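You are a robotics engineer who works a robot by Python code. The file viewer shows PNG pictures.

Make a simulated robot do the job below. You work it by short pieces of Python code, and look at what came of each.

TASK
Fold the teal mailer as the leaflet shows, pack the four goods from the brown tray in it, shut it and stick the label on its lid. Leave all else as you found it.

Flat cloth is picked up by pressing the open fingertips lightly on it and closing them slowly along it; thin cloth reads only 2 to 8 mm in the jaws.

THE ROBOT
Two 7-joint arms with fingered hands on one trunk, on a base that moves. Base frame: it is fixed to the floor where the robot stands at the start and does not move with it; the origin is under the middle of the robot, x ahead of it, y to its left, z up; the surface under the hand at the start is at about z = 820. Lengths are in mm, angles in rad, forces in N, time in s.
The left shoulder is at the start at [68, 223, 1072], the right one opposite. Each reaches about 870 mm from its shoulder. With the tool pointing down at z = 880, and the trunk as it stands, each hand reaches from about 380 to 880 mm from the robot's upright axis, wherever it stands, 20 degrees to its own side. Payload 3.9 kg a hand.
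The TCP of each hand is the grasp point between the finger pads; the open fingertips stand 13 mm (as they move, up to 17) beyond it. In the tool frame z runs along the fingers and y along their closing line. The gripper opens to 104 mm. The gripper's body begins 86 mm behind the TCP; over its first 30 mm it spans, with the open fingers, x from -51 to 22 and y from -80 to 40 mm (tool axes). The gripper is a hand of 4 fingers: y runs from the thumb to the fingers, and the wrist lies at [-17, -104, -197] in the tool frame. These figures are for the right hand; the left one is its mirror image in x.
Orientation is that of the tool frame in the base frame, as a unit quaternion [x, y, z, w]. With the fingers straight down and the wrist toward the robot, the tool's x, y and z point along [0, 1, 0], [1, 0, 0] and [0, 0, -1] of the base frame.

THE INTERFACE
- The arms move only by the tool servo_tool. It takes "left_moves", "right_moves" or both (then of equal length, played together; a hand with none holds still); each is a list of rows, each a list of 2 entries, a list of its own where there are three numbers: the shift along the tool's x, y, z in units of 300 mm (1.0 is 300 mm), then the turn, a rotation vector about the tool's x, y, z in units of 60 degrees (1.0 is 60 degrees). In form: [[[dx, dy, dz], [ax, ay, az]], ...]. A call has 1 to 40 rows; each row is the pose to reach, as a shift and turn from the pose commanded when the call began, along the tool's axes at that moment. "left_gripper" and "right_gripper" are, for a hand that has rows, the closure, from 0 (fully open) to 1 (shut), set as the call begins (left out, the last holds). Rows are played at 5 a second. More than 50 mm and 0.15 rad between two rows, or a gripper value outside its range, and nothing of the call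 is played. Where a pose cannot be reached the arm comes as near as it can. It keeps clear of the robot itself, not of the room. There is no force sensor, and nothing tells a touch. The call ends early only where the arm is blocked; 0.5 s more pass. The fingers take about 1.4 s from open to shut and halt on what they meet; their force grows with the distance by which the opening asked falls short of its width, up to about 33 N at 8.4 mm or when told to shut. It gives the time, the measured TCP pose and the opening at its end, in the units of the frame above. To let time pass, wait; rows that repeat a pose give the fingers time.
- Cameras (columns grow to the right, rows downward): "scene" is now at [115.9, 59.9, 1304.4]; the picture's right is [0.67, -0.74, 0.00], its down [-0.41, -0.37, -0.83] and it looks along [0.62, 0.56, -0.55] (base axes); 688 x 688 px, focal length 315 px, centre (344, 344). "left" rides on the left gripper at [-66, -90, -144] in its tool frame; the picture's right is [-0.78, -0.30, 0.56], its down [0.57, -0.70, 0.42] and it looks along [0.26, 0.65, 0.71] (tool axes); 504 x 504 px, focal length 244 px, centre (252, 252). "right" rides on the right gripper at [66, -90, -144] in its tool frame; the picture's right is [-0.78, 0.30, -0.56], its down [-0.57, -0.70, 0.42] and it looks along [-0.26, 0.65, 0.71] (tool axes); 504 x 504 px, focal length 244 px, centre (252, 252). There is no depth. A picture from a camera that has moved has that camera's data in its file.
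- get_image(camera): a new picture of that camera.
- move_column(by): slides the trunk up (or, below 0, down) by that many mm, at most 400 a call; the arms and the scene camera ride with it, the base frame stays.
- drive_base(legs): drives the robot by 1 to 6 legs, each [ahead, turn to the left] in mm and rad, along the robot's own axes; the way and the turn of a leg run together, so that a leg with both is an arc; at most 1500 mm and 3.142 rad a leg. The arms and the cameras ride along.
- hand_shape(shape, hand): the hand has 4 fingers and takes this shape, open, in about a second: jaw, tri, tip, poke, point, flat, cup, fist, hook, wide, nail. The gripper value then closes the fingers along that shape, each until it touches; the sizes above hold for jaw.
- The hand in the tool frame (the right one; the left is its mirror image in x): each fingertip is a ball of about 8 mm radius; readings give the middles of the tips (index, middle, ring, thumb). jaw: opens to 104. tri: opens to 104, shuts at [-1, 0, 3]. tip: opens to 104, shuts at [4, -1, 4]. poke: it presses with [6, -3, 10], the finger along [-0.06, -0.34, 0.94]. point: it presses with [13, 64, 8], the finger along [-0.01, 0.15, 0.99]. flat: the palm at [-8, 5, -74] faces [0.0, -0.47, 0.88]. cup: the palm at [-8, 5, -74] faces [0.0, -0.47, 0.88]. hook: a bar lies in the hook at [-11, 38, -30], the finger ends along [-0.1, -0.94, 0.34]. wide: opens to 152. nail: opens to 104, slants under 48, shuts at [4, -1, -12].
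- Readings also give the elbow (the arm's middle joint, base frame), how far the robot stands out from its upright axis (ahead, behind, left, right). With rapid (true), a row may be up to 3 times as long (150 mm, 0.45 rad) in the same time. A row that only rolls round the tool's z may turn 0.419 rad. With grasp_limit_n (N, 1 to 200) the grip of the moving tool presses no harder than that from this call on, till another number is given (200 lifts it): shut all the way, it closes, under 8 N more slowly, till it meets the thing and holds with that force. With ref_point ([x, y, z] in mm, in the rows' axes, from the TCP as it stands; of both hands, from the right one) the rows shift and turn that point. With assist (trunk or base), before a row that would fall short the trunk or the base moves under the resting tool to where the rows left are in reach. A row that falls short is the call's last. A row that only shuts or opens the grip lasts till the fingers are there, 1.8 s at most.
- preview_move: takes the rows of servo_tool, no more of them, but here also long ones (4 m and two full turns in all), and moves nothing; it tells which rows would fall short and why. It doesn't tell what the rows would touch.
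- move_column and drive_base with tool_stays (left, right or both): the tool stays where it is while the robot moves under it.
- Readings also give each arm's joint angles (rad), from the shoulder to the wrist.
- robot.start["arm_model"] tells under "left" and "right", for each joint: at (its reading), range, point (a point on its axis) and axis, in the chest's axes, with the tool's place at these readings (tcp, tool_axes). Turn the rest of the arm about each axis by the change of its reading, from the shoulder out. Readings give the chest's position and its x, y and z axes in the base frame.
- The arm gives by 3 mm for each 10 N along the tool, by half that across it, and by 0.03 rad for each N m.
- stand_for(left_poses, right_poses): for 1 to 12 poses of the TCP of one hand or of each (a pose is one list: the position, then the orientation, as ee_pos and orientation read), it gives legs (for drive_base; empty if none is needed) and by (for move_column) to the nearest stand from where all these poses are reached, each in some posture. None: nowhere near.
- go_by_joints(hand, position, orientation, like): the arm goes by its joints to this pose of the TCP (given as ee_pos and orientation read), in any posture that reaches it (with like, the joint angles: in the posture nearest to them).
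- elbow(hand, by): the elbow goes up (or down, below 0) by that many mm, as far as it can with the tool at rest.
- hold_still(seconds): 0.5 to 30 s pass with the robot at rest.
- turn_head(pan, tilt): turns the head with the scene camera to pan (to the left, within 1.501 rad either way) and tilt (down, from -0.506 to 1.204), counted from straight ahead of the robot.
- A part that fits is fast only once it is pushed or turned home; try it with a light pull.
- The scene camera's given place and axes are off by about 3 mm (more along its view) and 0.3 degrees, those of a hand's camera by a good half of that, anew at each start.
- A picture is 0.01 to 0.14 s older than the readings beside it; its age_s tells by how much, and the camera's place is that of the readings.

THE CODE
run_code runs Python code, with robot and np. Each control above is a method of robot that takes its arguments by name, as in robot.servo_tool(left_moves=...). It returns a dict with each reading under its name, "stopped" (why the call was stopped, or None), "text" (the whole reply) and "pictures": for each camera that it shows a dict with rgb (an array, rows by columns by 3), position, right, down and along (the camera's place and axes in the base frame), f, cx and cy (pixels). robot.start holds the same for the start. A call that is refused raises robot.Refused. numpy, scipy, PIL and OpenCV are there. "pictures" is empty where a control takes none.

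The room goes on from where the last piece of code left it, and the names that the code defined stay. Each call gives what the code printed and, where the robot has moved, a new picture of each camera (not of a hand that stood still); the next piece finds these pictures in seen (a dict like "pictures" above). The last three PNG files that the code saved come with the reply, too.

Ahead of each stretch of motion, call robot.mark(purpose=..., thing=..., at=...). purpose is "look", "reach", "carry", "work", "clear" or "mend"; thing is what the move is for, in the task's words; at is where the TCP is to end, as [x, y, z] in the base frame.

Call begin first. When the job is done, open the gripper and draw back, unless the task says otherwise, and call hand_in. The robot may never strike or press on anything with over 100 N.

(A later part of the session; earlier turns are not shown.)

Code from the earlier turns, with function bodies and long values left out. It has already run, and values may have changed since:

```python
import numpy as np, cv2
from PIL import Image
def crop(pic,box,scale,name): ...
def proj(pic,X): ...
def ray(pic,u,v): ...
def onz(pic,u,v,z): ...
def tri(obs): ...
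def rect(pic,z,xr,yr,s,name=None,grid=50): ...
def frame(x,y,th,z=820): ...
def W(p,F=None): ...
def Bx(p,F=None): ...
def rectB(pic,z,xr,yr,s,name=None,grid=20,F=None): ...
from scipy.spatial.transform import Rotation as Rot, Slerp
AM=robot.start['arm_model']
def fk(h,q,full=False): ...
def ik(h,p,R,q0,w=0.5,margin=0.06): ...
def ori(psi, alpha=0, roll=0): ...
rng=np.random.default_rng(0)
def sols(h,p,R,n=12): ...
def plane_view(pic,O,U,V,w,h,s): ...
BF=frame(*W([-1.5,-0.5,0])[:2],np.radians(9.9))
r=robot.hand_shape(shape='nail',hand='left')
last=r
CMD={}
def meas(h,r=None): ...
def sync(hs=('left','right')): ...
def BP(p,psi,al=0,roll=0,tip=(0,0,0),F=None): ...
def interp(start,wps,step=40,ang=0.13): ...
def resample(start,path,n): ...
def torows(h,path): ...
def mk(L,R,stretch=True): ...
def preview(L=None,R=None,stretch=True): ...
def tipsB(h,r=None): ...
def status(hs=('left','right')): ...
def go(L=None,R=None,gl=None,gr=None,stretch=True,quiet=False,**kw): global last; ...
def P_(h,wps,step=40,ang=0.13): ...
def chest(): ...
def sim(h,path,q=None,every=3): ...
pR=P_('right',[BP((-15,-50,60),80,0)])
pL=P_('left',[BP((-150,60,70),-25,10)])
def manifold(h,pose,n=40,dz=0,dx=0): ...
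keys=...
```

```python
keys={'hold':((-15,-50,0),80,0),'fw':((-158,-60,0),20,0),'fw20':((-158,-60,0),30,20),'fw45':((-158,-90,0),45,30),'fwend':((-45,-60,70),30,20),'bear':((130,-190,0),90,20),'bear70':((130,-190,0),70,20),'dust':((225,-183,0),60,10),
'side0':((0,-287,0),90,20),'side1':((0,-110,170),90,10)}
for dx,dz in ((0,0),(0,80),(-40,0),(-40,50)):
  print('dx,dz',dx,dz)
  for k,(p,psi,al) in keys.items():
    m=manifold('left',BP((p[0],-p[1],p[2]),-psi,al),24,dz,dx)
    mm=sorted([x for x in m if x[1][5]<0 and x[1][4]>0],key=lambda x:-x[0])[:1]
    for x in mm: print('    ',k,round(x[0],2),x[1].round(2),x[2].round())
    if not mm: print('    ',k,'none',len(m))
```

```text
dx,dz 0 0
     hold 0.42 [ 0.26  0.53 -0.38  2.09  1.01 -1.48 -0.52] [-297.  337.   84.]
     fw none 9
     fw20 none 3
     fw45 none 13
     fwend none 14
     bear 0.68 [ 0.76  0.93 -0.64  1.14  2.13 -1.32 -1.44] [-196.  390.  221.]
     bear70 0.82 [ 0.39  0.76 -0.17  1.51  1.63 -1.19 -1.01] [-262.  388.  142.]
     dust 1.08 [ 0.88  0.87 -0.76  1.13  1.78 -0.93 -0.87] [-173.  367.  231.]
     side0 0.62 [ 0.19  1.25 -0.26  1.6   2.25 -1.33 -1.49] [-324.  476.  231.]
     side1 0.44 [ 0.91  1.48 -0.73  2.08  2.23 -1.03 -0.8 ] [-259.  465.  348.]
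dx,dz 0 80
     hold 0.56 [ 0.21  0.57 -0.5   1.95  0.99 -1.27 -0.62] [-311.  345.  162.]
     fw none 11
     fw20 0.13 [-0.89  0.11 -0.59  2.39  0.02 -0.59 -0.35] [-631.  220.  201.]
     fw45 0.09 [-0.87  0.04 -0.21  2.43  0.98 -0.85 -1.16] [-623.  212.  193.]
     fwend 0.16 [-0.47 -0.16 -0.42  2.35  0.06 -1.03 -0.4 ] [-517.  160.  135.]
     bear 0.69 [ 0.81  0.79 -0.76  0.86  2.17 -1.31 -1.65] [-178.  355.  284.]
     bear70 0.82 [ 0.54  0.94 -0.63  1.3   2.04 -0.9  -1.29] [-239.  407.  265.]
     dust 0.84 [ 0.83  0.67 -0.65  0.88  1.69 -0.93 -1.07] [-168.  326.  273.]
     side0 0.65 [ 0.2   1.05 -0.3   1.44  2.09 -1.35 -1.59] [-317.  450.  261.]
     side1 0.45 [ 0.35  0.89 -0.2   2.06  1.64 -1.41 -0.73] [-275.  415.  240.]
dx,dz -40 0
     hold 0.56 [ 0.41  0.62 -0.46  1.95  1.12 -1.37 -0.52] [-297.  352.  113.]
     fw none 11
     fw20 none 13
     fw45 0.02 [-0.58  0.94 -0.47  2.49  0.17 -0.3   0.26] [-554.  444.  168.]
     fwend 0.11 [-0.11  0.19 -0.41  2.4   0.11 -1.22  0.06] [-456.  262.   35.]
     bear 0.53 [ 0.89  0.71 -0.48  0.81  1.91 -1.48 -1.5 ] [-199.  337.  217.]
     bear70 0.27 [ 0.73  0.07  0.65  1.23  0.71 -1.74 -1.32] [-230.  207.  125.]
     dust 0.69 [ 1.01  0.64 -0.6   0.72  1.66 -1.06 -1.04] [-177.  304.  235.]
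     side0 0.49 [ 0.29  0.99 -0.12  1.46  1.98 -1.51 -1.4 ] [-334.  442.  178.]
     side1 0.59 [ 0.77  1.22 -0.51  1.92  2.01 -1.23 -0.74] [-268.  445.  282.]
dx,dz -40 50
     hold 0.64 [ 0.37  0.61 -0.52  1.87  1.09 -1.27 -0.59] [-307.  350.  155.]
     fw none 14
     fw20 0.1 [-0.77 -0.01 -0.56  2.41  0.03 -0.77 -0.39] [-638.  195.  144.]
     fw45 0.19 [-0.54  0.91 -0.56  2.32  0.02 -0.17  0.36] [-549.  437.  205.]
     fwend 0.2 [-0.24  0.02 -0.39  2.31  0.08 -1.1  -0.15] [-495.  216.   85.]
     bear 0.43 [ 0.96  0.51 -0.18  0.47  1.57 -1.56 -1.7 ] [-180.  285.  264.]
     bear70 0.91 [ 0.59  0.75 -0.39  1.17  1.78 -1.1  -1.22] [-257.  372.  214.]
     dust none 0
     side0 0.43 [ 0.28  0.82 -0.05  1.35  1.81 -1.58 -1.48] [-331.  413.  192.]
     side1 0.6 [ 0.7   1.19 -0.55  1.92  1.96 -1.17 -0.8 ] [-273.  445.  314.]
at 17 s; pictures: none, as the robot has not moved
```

```python
for y0,psi,al in ((40,10,0),(40,15,20),(-20,20,20),(40,20,35)):
    pR=P_('right',[BP((-150,y0,60),psi,al),BP((-150,y0,10),psi,al),BP((-110,y0,70),psi,al),BP((-40,y0,70),psi,al)])
    print(y0,psi,al);sim('right',pR,every=4);preview(None,pR)
pL=P_('left',[BP((10,200,170),-45,0),BP((20,70,60),-75,10),BP((20,70,10),-75,10)])
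sim('left',pL);preview(pL,None)
```

```text
40 10 0
0 e 0.0 [ 1.69  0.63 -1.21  1.49 -1.98  1.45 -1.95] elb [-156. -302.  406.] wr [-33.  17. 418.]
4 e 0.0 [ 1.58  0.7  -1.3   1.98 -2.11  1.45 -1.65] elb [-160. -329.  376.] wr [-158.   10.  326.]
8 e 0.0 [ 1.47  0.58 -1.47  2.19 -2.36  1.48 -1.41] elb [-151. -309.  330.] wr [-250.    5.  232.]
12 e 0.0 [ 1.51  0.67 -1.4   2.02 -2.23  1.35 -1.63] elb [-157. -327.  351.] wr [-175.    5.  267.]
13 e 0.0 [ 1.5   0.67 -1.4   1.92 -2.22  1.29 -1.72] elb [-157. -327.  350.] wr [-140.    5.  267.]
every row is in reach
right fingertips at the last pose, as now bent (base frame): [[693.0, 508.0, 887.0], [701.0, 486.0, 886.0], [710.0, 464.0, 890.0], [585.0, 456.0, 889.0]]
40 15 20
0 e 0.0 [ 1.69  0.65 -1.22  1.54 -2.01  1.43 -1.92] elb [-158. -307.  406.] wr [-41.  15. 413.]
4 e 0.0 [ 1.58  0.72 -1.34  2.14 -2.35  1.45 -1.52] elb [-163. -336.  378.] wr [-195.   -3.  298.]
8 e 0.0 [ 1.49  0.52 -1.64  2.36 -2.8   1.63 -1.22] elb [-147. -291.  327.] wr [-305.  -19.  184.]
12 e 0.0 [ 1.69  0.64 -1.64  2.23 -2.63  1.36 -1.25] elb [-155. -306.  395.] wr [-230.  -19.  219.]
13 e 0.0 [ 1.69  0.66 -1.65  2.14 -2.62  1.26 -1.3 ] elb [-157. -312.  397.] wr [-195.  -19.  219.]
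every row is in reach
right fingertips at the last pose, as now bent (base frame): [[687.0, 511.0, 908.0], [698.0, 491.0, 907.0], [707.0, 468.0, 911.0], [590.0, 453.0, 869.0]]
-20 20 20
0 e 0.0 [ 1.67  0.68 -1.21  1.56 -2.01  1.42 -1.94] elb [-160. -315.  405.] wr [-41.   6. 413.]
4 e 0.0 [ 1.51  0.9  -1.32  2.24 -2.36  1.34 -1.61] elb [-187. -384.  375.] wr [-193.  -49.  298.]
8 e 0.0 [ 2.84 -0.28 -2.06  2.41 -2.53  1.08  0.23] elb [-342.    8.  511.] wr [-300.  -92.  184.]
12 e 0.0 [ 2.83 -0.14 -2.29  2.34 -2.74  0.88  0.22] elb [-329.  -22.  541.] wr [-225.  -92.  219.]
13 e 0.0 [ 2.72 -0.07 -2.37  2.26 -2.8   0.84  0.13] elb [-299.  -45.  544.] wr [-190.  -92.  219.]
every row is in reach
right fingertips at the last pose, as now bent (base frame): [[695.0, 456.0, 907.0], [707.0, 436.0, 907.0], [718.0, 415.0, 911.0], [603.0, 389.0, 869.0]]
40 20 35
0 e 0.0 [ 1.68  0.67 -1.22  1.57 -2.04  1.41 -1.9 ] elb [-159. -311.  406.] wr [-47.  13. 409.]
4 e 0.0 [ 1.55  0.75 -1.38  2.25 -2.58  1.46 -1.44] elb [-165. -343.  372.] wr [-218.  -17.  272.]
8 e 0.0 [ 1.99  0.11 -2.    2.32 -2.8   1.74 -0.59] elb [-163. -139.  423.] wr [-331.  -44.  136.]
12 e 0.0 [ 2.16  0.27 -2.05  2.27 -2.78  1.45 -0.58] elb [-180. -167.  485.] wr [-256.  -44.  171.]
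13 e 0.0 [ 2.19  0.27 -2.1   2.19 -2.8   1.34 -0.55] elb [-184. -166.  493.] wr [-221.  -44.  171.]
right hand would fall short: row 9, 10 (row 9: the arm would meet the robot's body; short by 22.0 mm and 0.0 rad; another posture of the arm reaches the last pose; with assist the robot looks for a place from which the rows are in reach)
right fingertips at the last pose, as now bent (base frame): [[679.0, 512.0, 922.0], [691.0, 492.0, 921.0], [701.0, 470.0, 925.0], [599.0, 452.0, 855.0]]
0 e 0.0 [-0.09  0.95  0.77  2.29  1.27 -1.81  0.16] elb [-390.  460.  170.] wr [-156.  452.  434.]
3 e 0.0 [ 0.02  0.96  0.47  2.36  1.28 -1.68  0.13] elb [-360.  454.  168.] wr [-108.  372.  400.]
6 e 0.0 [ 0.25  0.94  0.07  2.3   1.25 -1.57  0.05] elb [-302.  435.  168.] wr [-52. 286. 367.]
9 e 0.0 [ 0.26  0.81 -0.14  2.22  1.24 -1.39 -0.24] elb [-296.  406.  136.] wr [-24. 241. 288.]
12 e 0.0 [ 0.27  0.7  -0.3   2.07  1.24 -1.27 -0.52] elb [-292.  378.  113.] wr [  1. 207. 210.]
13 e 0.0 [ 0.25  0.69 -0.33  2.04  1.22 -1.23 -0.56] elb [-299.  375.  108.] wr [  1. 207. 185.]
every row is in reach
left fingertips at the last pose, as now bent (base frame): [[709.0, 460.0, 837.0], [701.0, 532.0, 870.0], [716.0, 545.0, 877.0], [671.0, 571.0, 819.0]]
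at 17 s; pictures: scene
```

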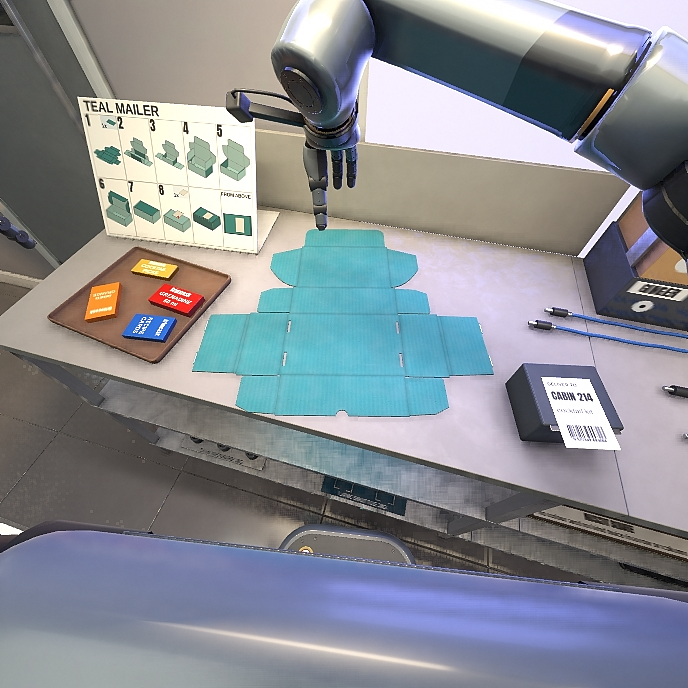

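```python
robot.mark(purpose='reach',thing="the mailer's front wall",at=W((-150,35,40)).round().tolist())
last=robot.hand_shape(shape='nail',hand='right')
pR=P_('right',[BP((-150,35,40),8,10)])
pL=P_('left',[BP((20,220,170),-45,0),BP((42,35,40),-82,0)])
preview(pL,pR)
go(pL,pR,gr=0.6)
```

```text
every row is in reach
left fingertips at the last pose, as now bent (base frame): [[730.0, 428.0, 857.0], [733.0, 493.0, 906.0], [750.0, 502.0, 914.0], [705.0, 544.0, 859.0]]
right fingertips at the last pose, as now bent (base frame): [[585.0, 482.0, 867.0], [527.0, 439.0, 900.0], [528.0, 419.0, 907.0], [478.0, 435.0, 849.0]]
left tcpB [41.9 36.1 39.9] errB [-0.1  1.1 -0.1] rot [-0.004  0.002  0.005] w 98.0 q [0.592, 0.752, -0.557, 1.918, 1.3, -1.314, -0.463] elbowB [-219.  367.  158.]
   tipsB [[38.1, -23.4, 37.0], [52.5, 41.2, 86.0], [70.8, 47.7, 93.9], [33.8, 95.0, 38.4]] tool [[-12.3, 58.3, 3.1], [11.1, -3.4, -46.1], [30.1, -7.1, -54.1], [0.5, -59.5, 1.3]]
right tcpB [-151.1   35.1   41.3] errB [-1.1  0.1  1.3] rot [ 0.001  0.005 -0.002] w 42.2 q [1.518, 0.539, -1.534, 2.278, -2.513, 1.602, -1.237] elbowB [-147. -293.  338.]
   tipsB [[-129.0, 48.7, 57.7], [-161.2, 22.8, 86.7], [-163.2, 3.2, 94.2], [-182.6, 31.6, 48.8]] tool [[10.5, 26.2, -12.1], [-10.7, -3.8, -46.7], [-29.8, -7.2, -55.0], [0.9, -29.9, -12.7]]
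at 21 s; pictures: scene, right, left
```

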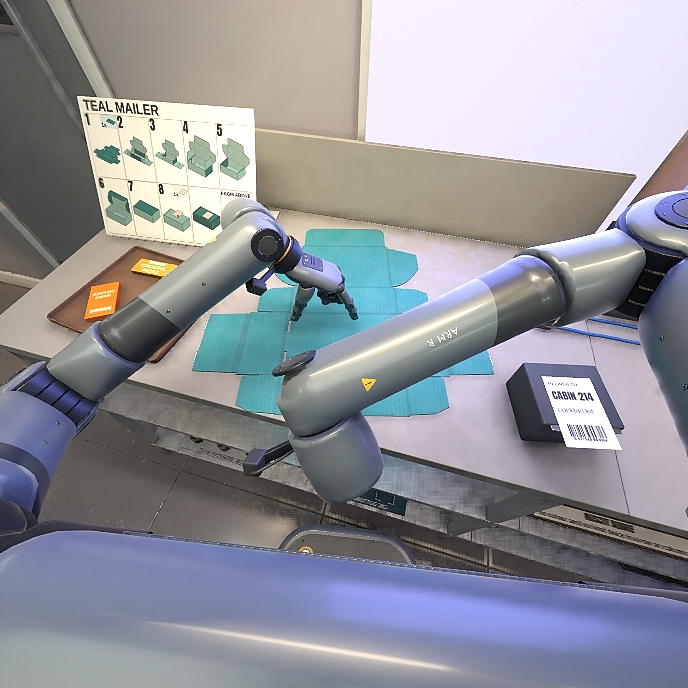

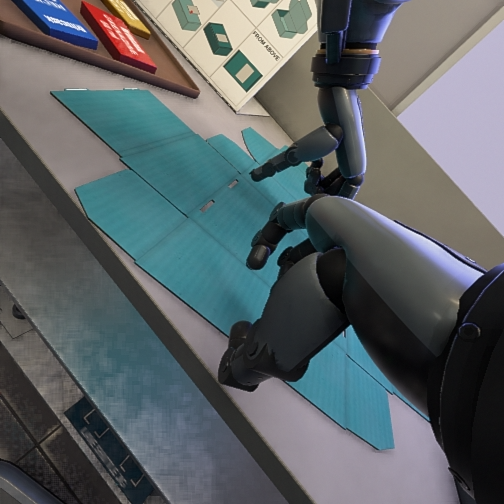

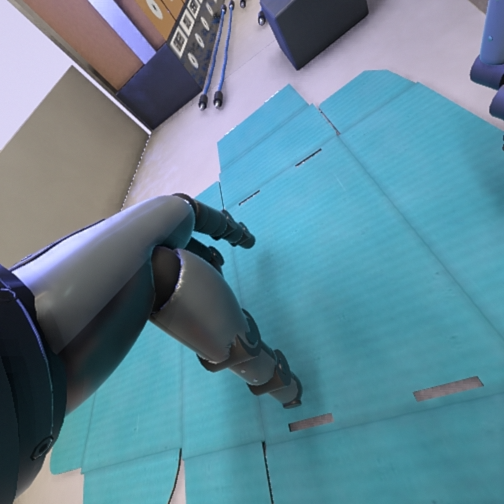

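```python
S3=dict(seen)
def markpts(pic,pts,box,scale,name):
    im=np.array(Image.fromarray(pic['rgb']).crop(box).resize((int((box[2]-box[0])*scale),int((box[3]-box[1])*scale)),Image.LANCZOS))
    for X in pts:
        u,v=(proj(pic,X)-box[:2])*scale
        cv2.circle(im,(int(u),int(v)),3,(255,0,0),-1)
    if name: Image.fromarray(im).save(name)
    return im
g=dict(S3['right']);g['rgb']=(255*(g['rgb']/255.)**0.55).astype(np.uint8)
markpts(g,W(tipsB('right')),(190,190,340,410),5,'a.png')
rectB(S3['left'],1.5,(-180,200),(-320,220),2.4,'b.png',10)
rectB(S3['right'],1.5,(-220,160),(-220,320),2.4,'c.png',10)
```

```text
at 21 s; pictures: a.png, b.png, c.png
```

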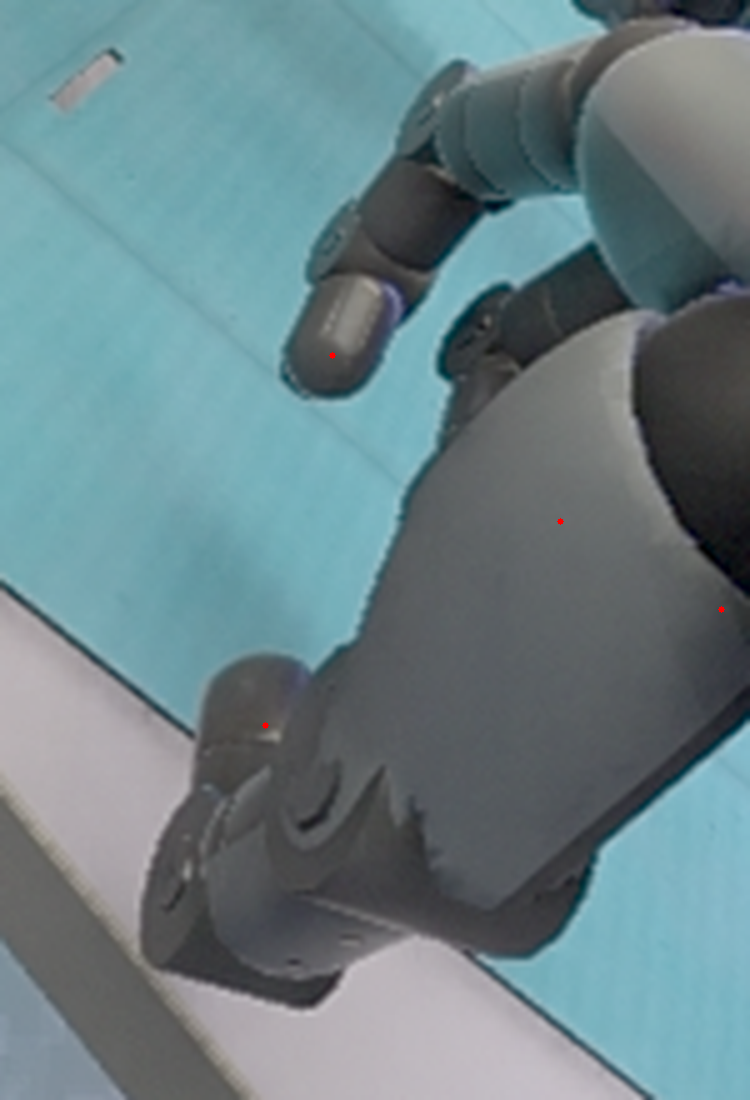

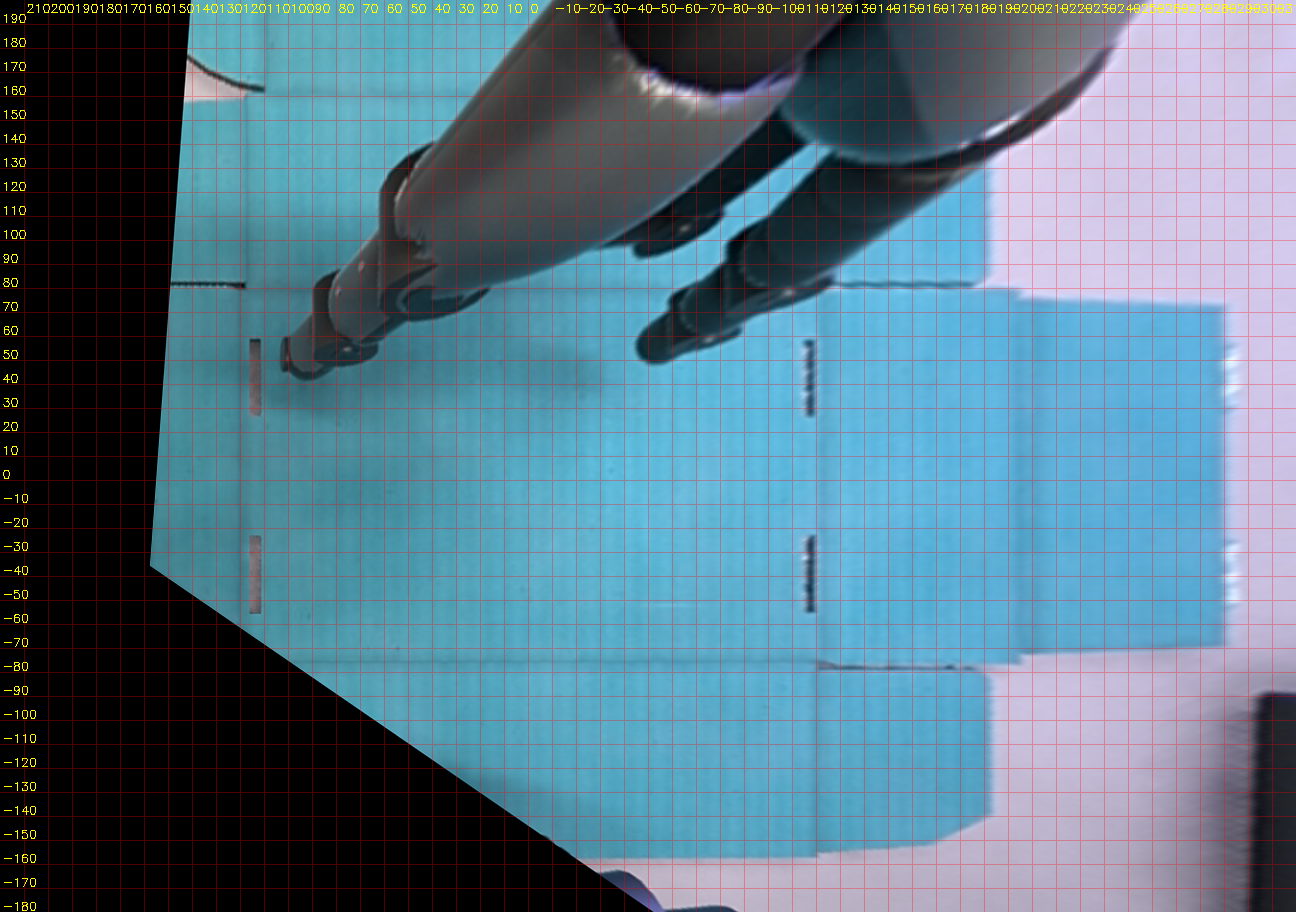

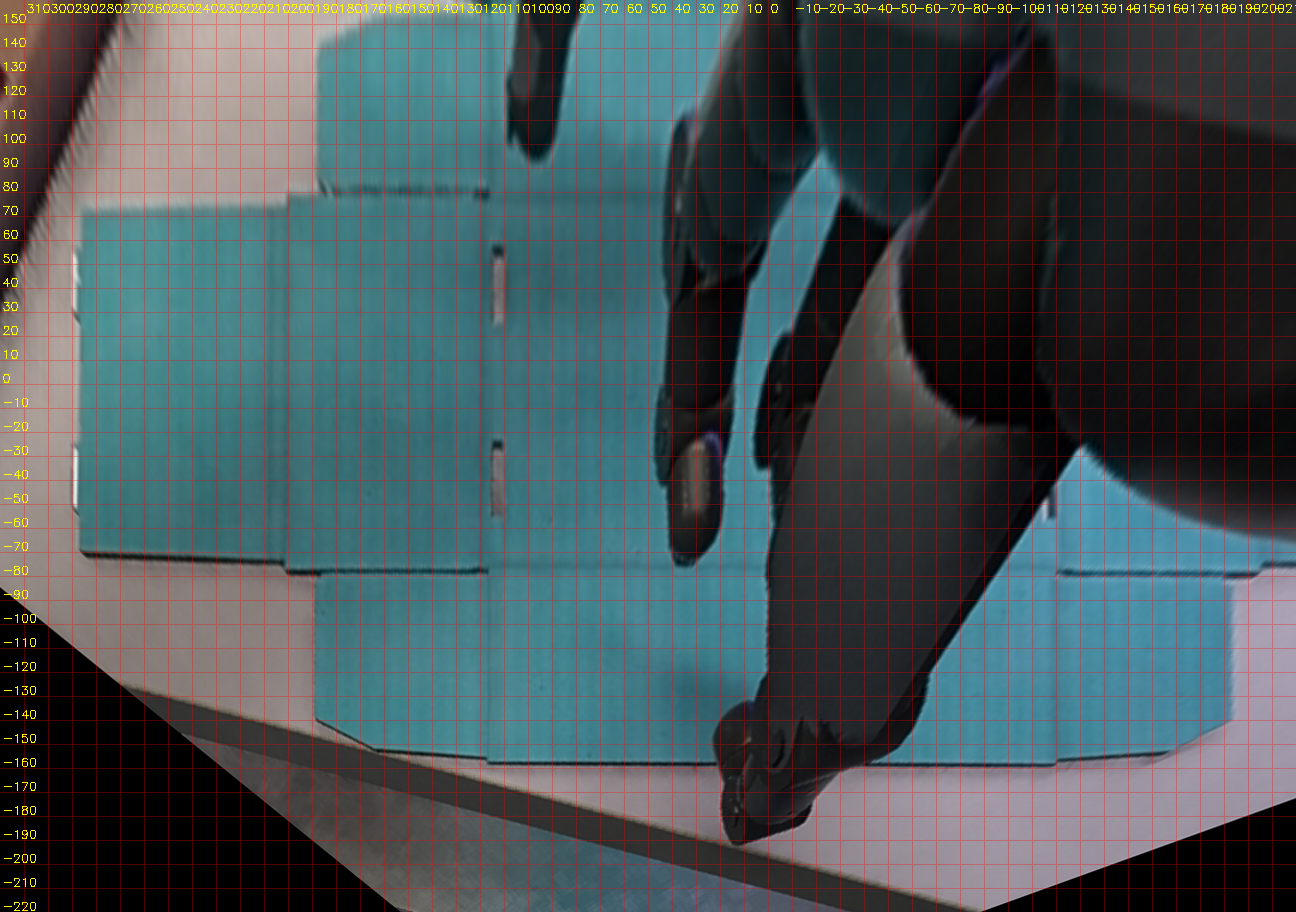

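```python
BF=frame(*W([1,2,0])[:2],np.radians(9.9))
TH=np.array([0.9,-29.9,-12.7])
robot.mark(purpose='reach',thing="the mailer's front wall",at=BP((-175,35,5),3,5,tip=TH)[0].round().tolist())
pR=P_('right',[BP((-175,35,16),3,5,tip=TH),BP((-175,35,5),3,5,tip=TH)+(4,)],step=15)
pL=P_('left',[BP((42,33,18),-82,1),BP((42,33,9),-82,1)+(4,)],step=15)
go(pL,pR)
```

```text
left tcpB [41.9 33.3 11. ] errB [-0.1  0.3  2. ] rot [-0.001 -0.005  0.003] w 98.0 q [0.55, 0.733, -0.578, 1.887, 1.267, -1.262, -0.513] elbowB [-224.  359.  149.]
   tipsB [[38.0, -26.2, 8.9], [52.0, 39.1, 57.1], [70.3, 45.6, 65.1], [33.2, 94.1, 8.7]] tool [[-12.3, 58.3, 3.1], [11.1, -3.4, -46.1], [30.1, -7.1, -54.1], [0.0, -61.5, 1.1]]
right tcpB [-144.9   35.3   -3.8] errB [-0.8 -0.5  1.2] rot [ 0.002  0.002 -0.004] w 42.2 q [1.426, 0.482, -1.569, 2.145, -2.52, 1.574, -1.229] elbowB [-148. -288.  308.]
   tipsB [[-119.0, 47.1, 10.3], [-152.2, 24.1, 42.4], [-155.4, 4.8, 50.3], [-174.6, 33.7, 7.4]] tool [[10.6, 27.6, -11.8], [-10.7, -3.8, -46.7], [-29.8, -7.2, -55.0], [-0.1, -28.6, -13.7]]
at 23 s; pictures: scene, right, left
```

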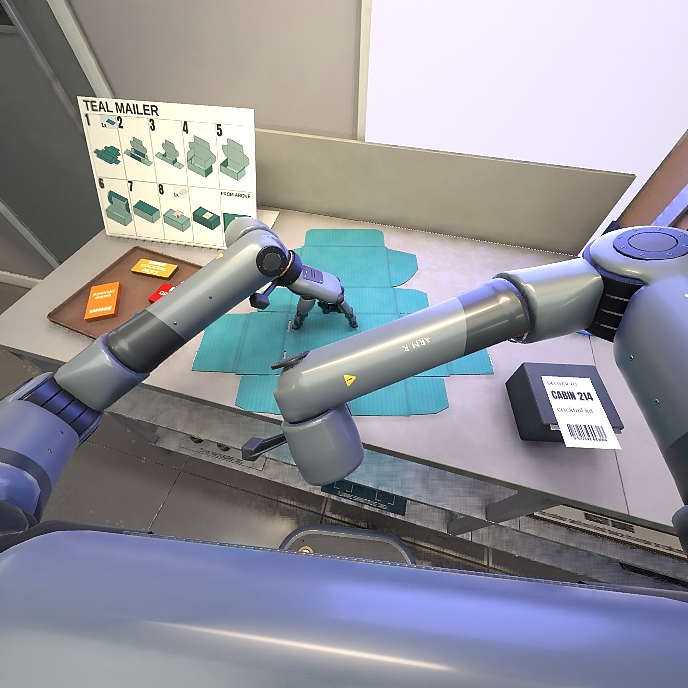

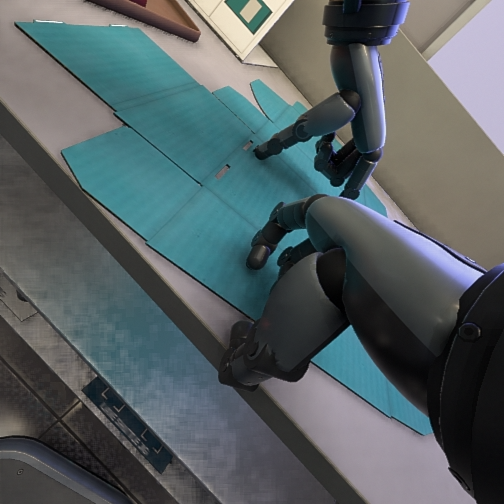

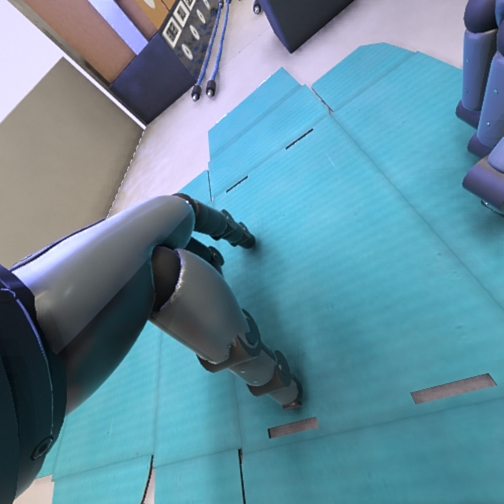

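```python
robot.mark(purpose='work',thing="the mailer's front wall",at=BP((-158,35,5),3,9,tip=TH)[0].round().tolist())
pR=P_('right',[BP((-168,35,5),3,9,tip=TH),BP((-158,35,5),3,9,tip=TH)],step=4)
go(None,pR)
def gam(pic,g=0.6):
    q=dict(pic);q['rgb']=(255*(pic['rgb']/255.)**g).astype(np.uint8);return q
def snap(*cams):
    out={}
    for c in cams or ('scene','left','right'):
        out[c]=robot.get_image(camera=c)['pictures'][c]
    return out
I=snap()
markpts(gam(I['right']),W(tipsB('right')),(120,190,340,410),5,'a.png')
```

```text
right tcpB [-1.309e+02  3.620e+01  1.000e-01] errB [-4.4  0.5  3. ] rot [0.007 0.013 0.001] w 42.2 q [1.443, 0.483, -1.587, 2.142, -2.569, 1.573, -1.215] elbowB [-148. -289.  310.]
   tipsB [[-105.9, 48.1, 15.8], [-140.8, 24.6, 45.7], [-144.3, 5.3, 53.3], [-162.6, 35.3, 8.1]] tool [[10.6, 27.6, -11.8], [-10.7, -3.8, -46.7], [-29.8, -7.2, -55.0], [0.8, -30.3, -12.5]]
at 25 s; pictures: scene, right, a.png
```

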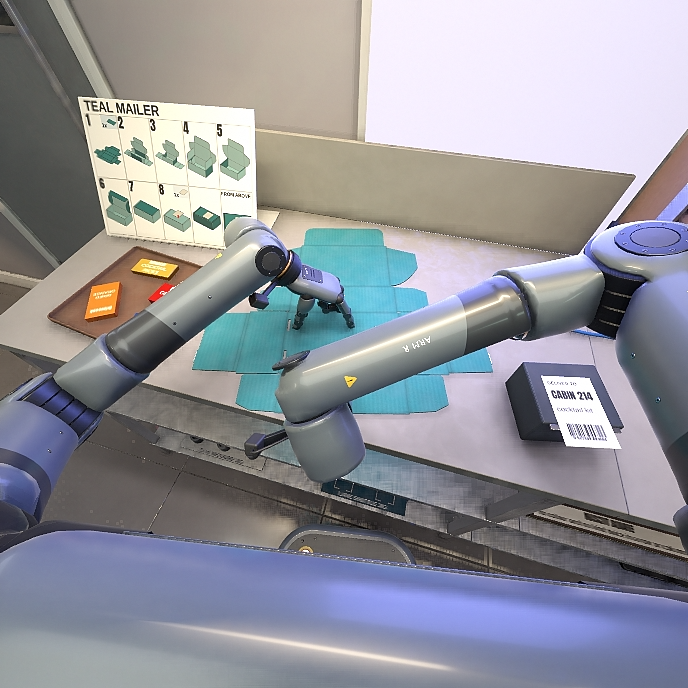

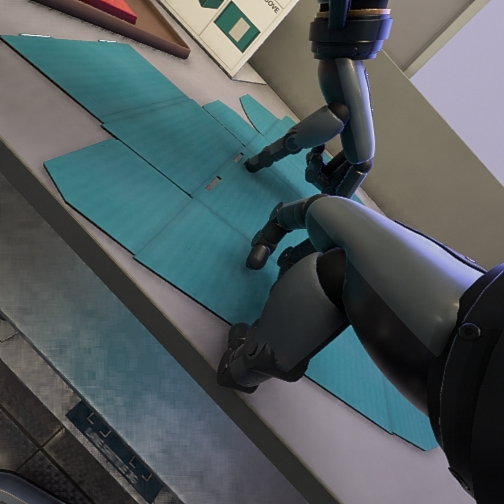

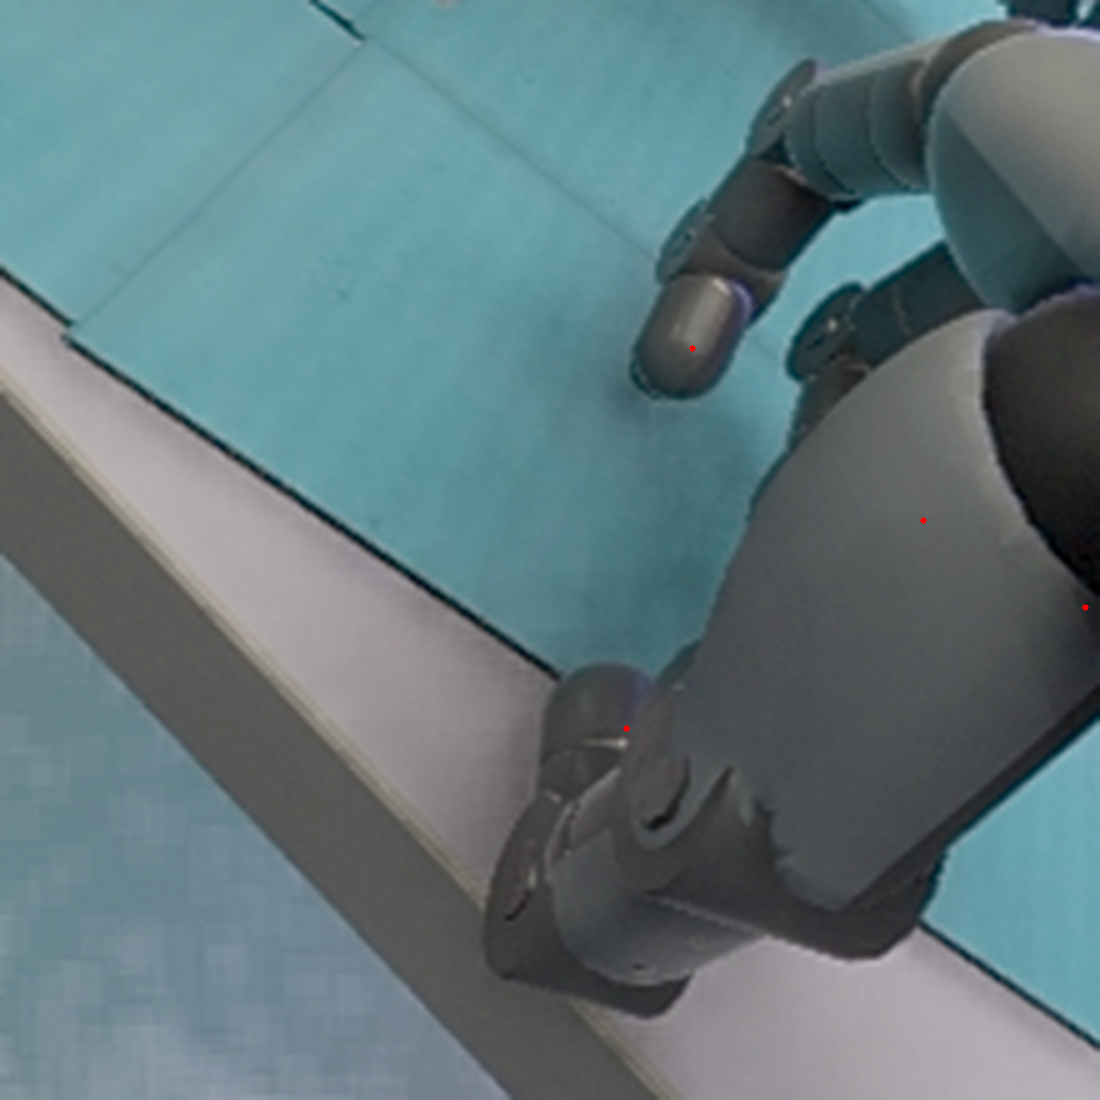

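```python
markpts(gam(I['left']),W(tipsB('right')),(384,20,504,260),5,'a.png')
rectB(I['right'],1.5,(-220,100),(-220,220),3,'b.png',10)
markpts(gam(I['right']),W(tipsB('left')),(230,80,400,220),7,'c.png')
status()
```

```text
left tcpB [42.6 32.9 13. ] errB [ 0.6 -0.1  4. ] rot [-0.003 -0.005  0.003] w 98.0 q [0.548, 0.733, -0.574, 1.887, 1.271, -1.258, -0.515] elbowB [-227.  361.  146.]
   tipsB [[38.8, -20.4, 10.5], [52.8, 38.7, 59.1], [71.0, 45.3, 67.1], [33.4, 92.4, 10.7]] tool [[-11.4, 52.1, 3.5], [11.1, -3.4, -46.1], [30.1, -7.1, -54.1], [-0.7, -60.3, 1.0]]
right tcpB [-1.309e+02  3.620e+01  1.000e-01] errB [-4.4  0.5  3. ] rot [0.007 0.013 0.001] w 42.2 q [1.443, 0.483, -1.587, 2.142, -2.569, 1.573, -1.215] elbowB [-148. -289.  310.]
   tipsB [[-105.9, 48.1, 15.8], [-140.8, 24.6, 45.7], [-144.3, 5.3, 53.3], [-162.6, 35.3, 8.1]] tool [[10.6, 27.6, -11.8], [-10.7, -3.8, -46.7], [-29.8, -7.2, -55.0], [0.8, -30.3, -12.5]]
at 25 s; pictures: a.png, b.png, c.png
```

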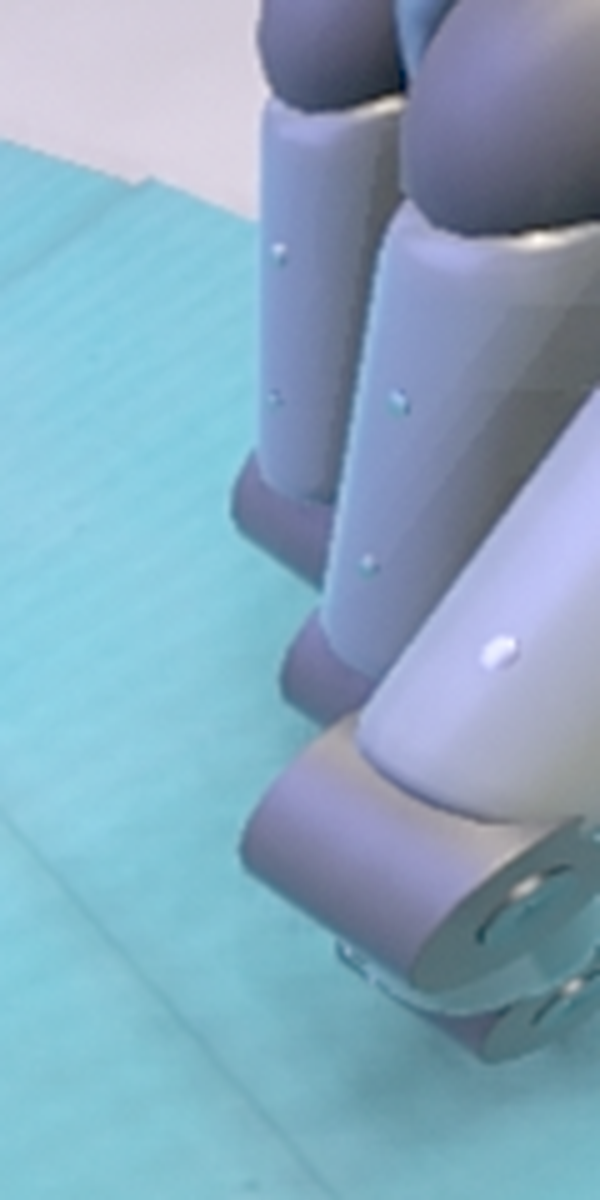

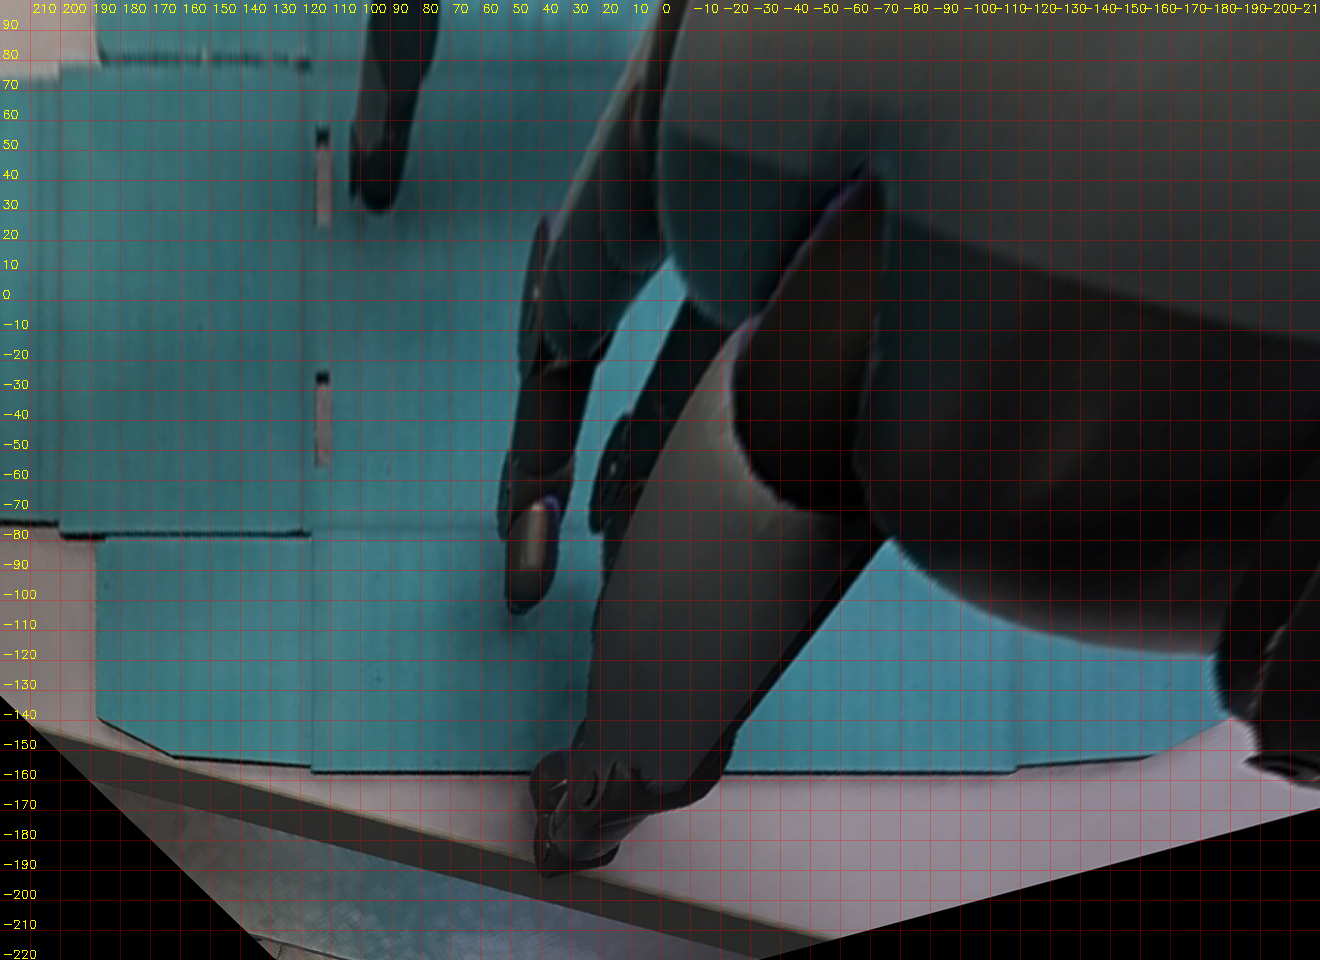

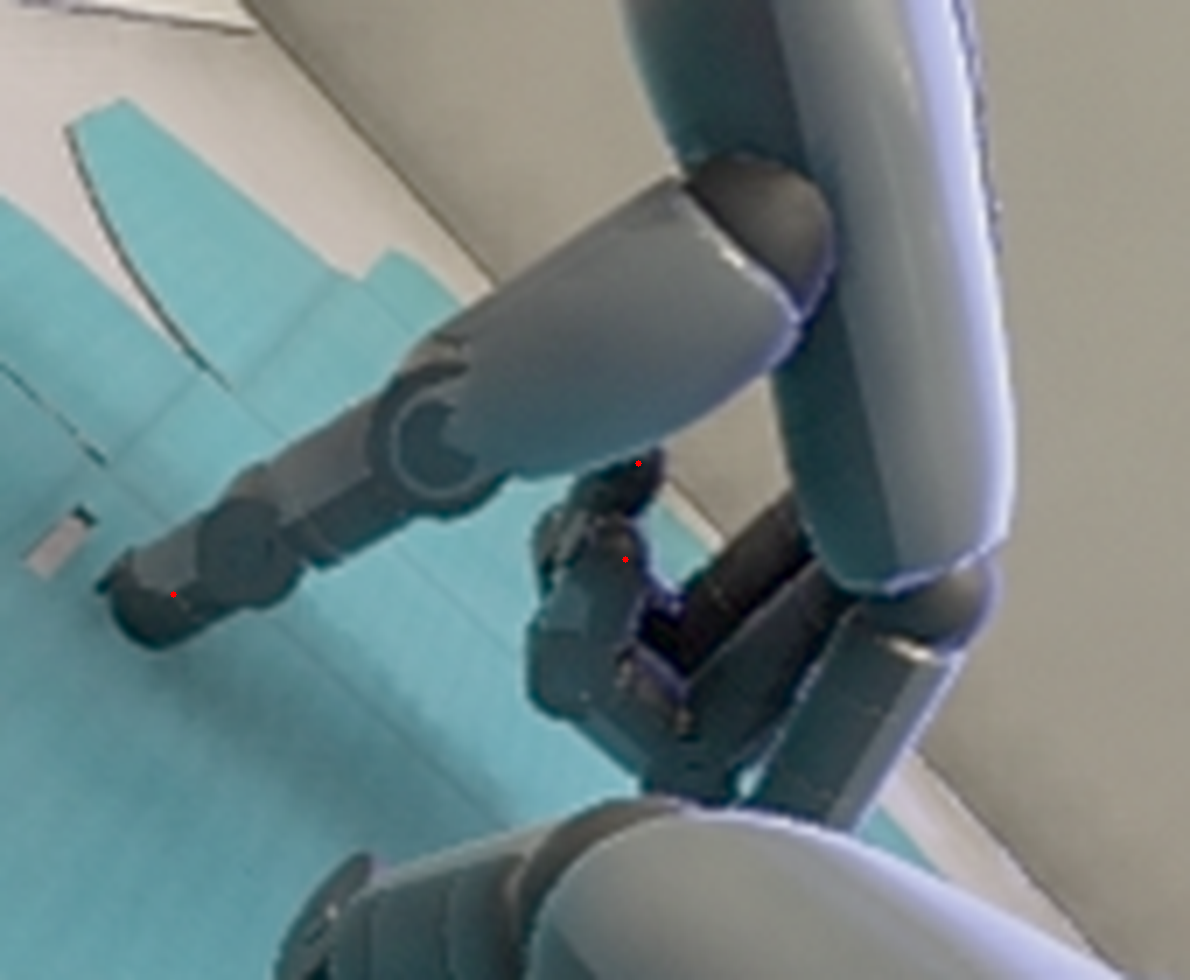

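```python
print(last['text'])
for s in (S3['scene'],I['scene']): print({k:v for k,v in s.items() if k!='rgb'})
a=rectB(S3['scene'],1.5,(-200,400),(-420,320),1.5,None,0);b=rectB(I['scene'],1.5,(-200,400),(-420,320),1.5,None,0)
Image.fromarray(np.dstack([a[...,0],b[...,0],b[...,0]])).save('a.png')
a=rectB(S3['left'],1.5,(-180,200),(-320,220),2.4,None,0);b=rectB(I['left'],1.5,(-180,200),(-320,220),2.4,None,0)
Image.fromarray(np.dstack([a[...,1],b[...,1],b[...,1]])).save('b.png')
```

```text
clock: 24.4
left_ee_pos: [725.1, 485.6, 833.0]
left_orientation: [0.988, 0.157, 0.004, 0.01]
left_grip_width: 98.0
left_shape: nail
left_fingertips: [[-11.4, 52.1, 3.5], [11.1, -3.4, -46.1], [30.1, -7.1, -54.1], [-0.7, -60.3, 1.0]]
left_joint angles: [0.548, 0.733, -0.574, 1.887, 1.271, -1.258, -0.515]
left_elbow: [402.9, 762.9, 966.4]
right_ee_pos: [553.6, 459.1, 820.1]
right_orientation: [0.621, 0.78, 0.059, 0.042]
right_grip_width: 42.2
right_shape: nail
right_fingertips: [[10.6, 27.6, -11.8], [-10.7, -3.8, -46.7], [-29.8, -7.2, -55.0], [0.8, -30.3, -12.5]]
right_joint angles: [1.443, 0.483, -1.587, 2.142, -2.569, 1.573, -1.215]
right_elbow: [592.8, 136.1, 1129.7]
right joints allow a turn about the tool's z of: [1.571, -2.094]
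trunk travel left (down, up): [-595.0, 345.0]
robot x, y, heading: [197.4, 354.0, 0.088]
stands out: [592.0, 244.0, 467.0, 323.0]
chest position: [192.9, 354.5, 1140.0]
chest axes: [[0.9962, 0.0866, 0.0017], [-0.0866, 0.9962, 0.0004], [-0.0017, -0.0005, 1.0]]
head pan, tilt: [0.098, 0.949]
{'position': array([ 315.4,  373.8, 1343.4]), 'right': array([ 1.836e-01, -9.830e-01,  5.000e-04]), 'down': array([-0.7991, -0.1495, -0.5823]), 'along': array([ 0.5725,  0.1065, -0.8129]), 'f': 314.6, 'cx': 344.0, 'cy': 344.0, 'age_s': 0.044}
{'position': array([ 313.7,  372.6, 1343.3]), 'right': array([ 1.836e-01, -9.830e-01, -2.000e-04]), 'down': array([-0.7982, -0.149 , -0.5836]), 'along': array([ 0.5737,  0.1073, -0.812 ]), 'f': 314.6, 'cx': 344.0, 'cy': 344.0, 'age_s': 0.025}
at 25 s; pictures: a.png, b.png
```

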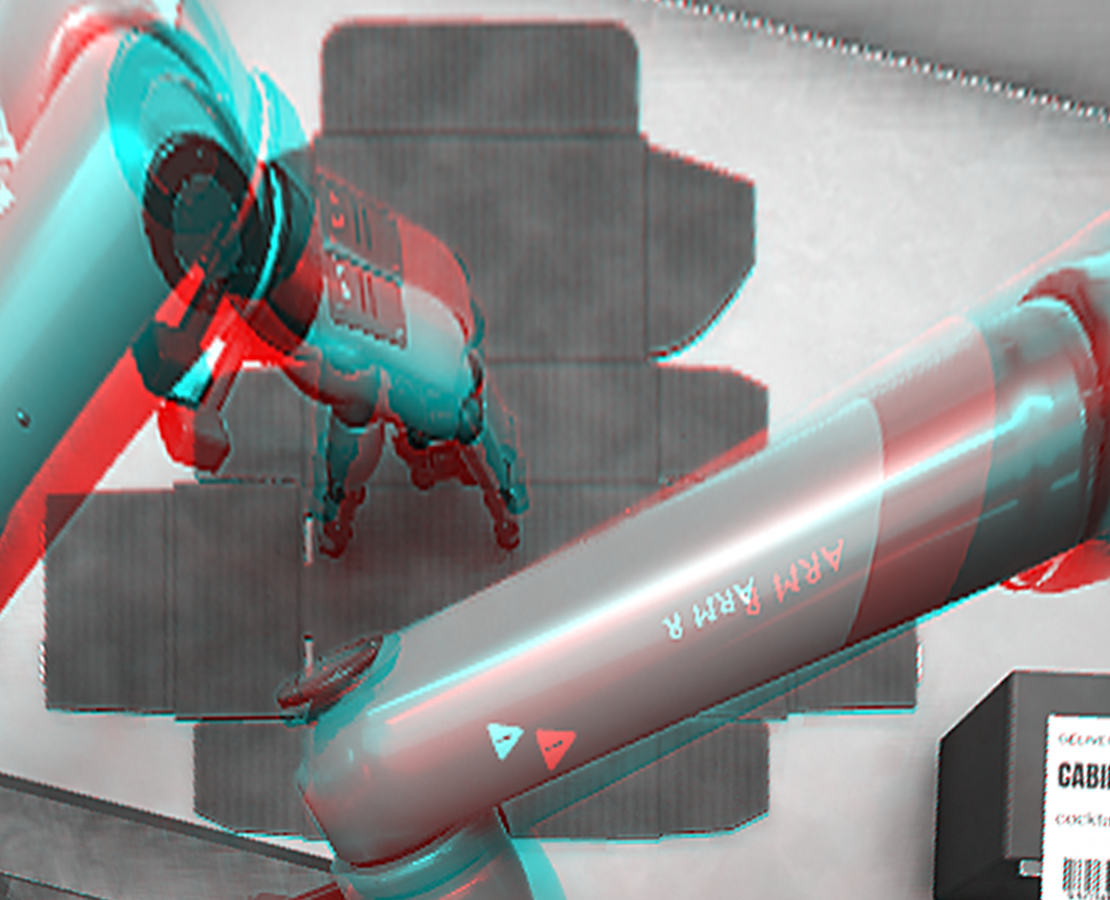

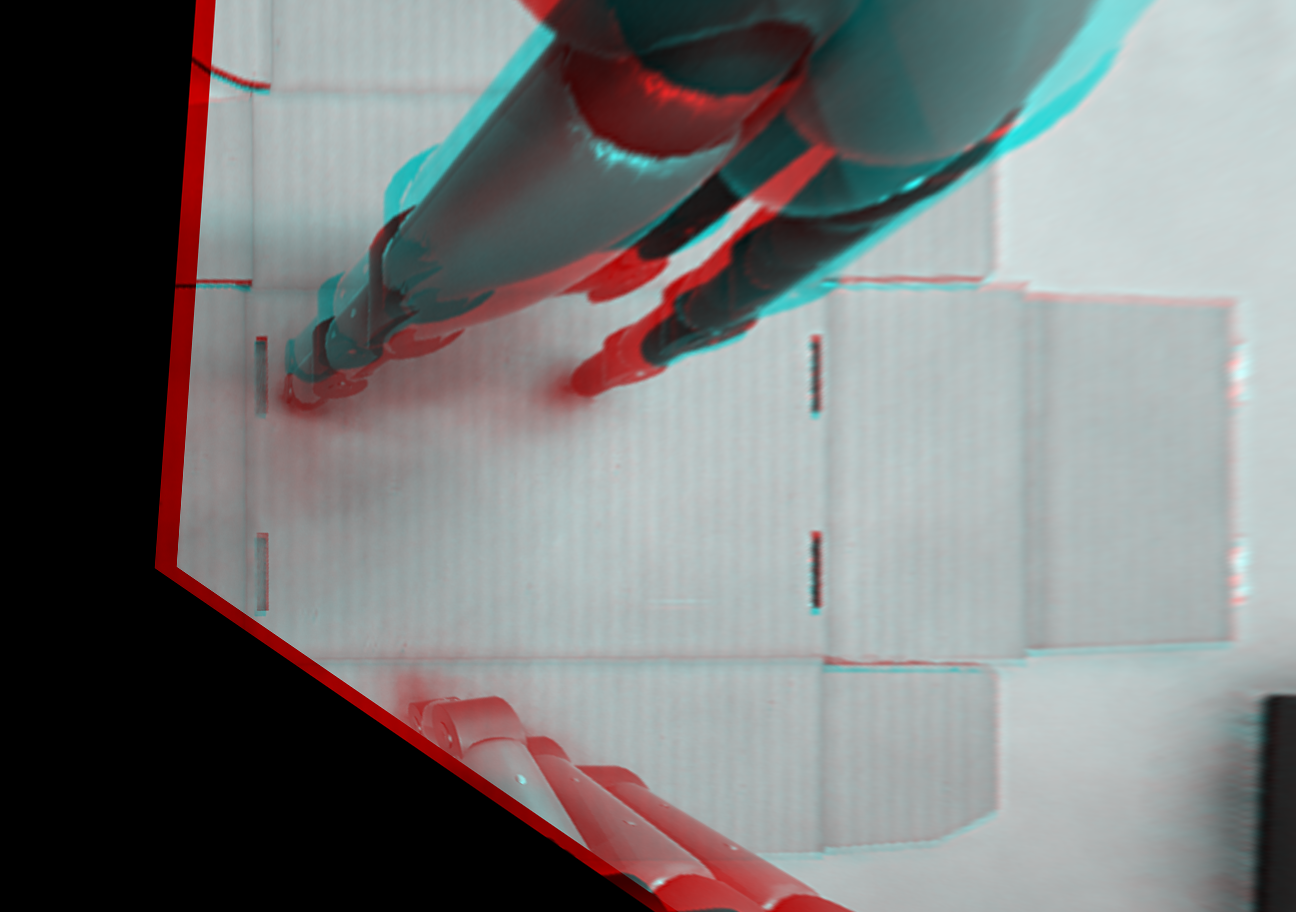

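```python
robot.mark(purpose='work',thing="the mailer's front wall",at=BP((-158,35,19),3,9,tip=TH)[0].round().tolist())
pR=P_('right',[BP((-159,35,12),3,9,tip=TH),BP((-157,35,19),3,9,tip=TH)],step=3.5)
pL=P_('left',[BP((42,33,8),-82,1)])
go(pL,pR,stretch=False)
I=snap()
markpts(gam(I['right']),W(tipsB('right')),(20,130,340,410),4,'a.png')
```

```text
left tcpB [41.8 33.3 12.7] errB [-0.2  0.3  4.7] rot [-0.011 -0.005  0.007] w 87.1 q [0.548, 0.733, -0.571, 1.887, 1.272, -1.257, -0.515] elbowB [-227.  361.  146.]
   tipsB [[38.7, -17.9, 9.4], [51.9, 39.6, 58.7], [70.1, 46.3, 66.7], [33.2, 92.0, 10.1]] tool [[-10.6, 50.1, 4.7], [11.1, -3.4, -46.1], [30.1, -7.1, -54.1], [0.1, -59.4, 0.9]]
right tcpB [-124.8   35.8   11.6] errB [0.7 0.  0.5] rot [ 0.005  0.003 -0.002] w 41.1 q [1.464, 0.499, -1.567, 2.152, -2.548, 1.581, -1.225] elbowB [-146. -288.  315.]
   tipsB [[-99.9, 47.6, 27.6], [-135.1, 24.3, 57.1], [-138.8, 4.9, 64.7], [-155.7, 34.5, 19.8]] tool [[10.6, 27.6, -11.8], [-10.7, -3.8, -46.7], [-29.8, -7.2, -55.0], [0.3, -29.3, -12.9]]
at 27 s; pictures: scene, right, left, a.png
```

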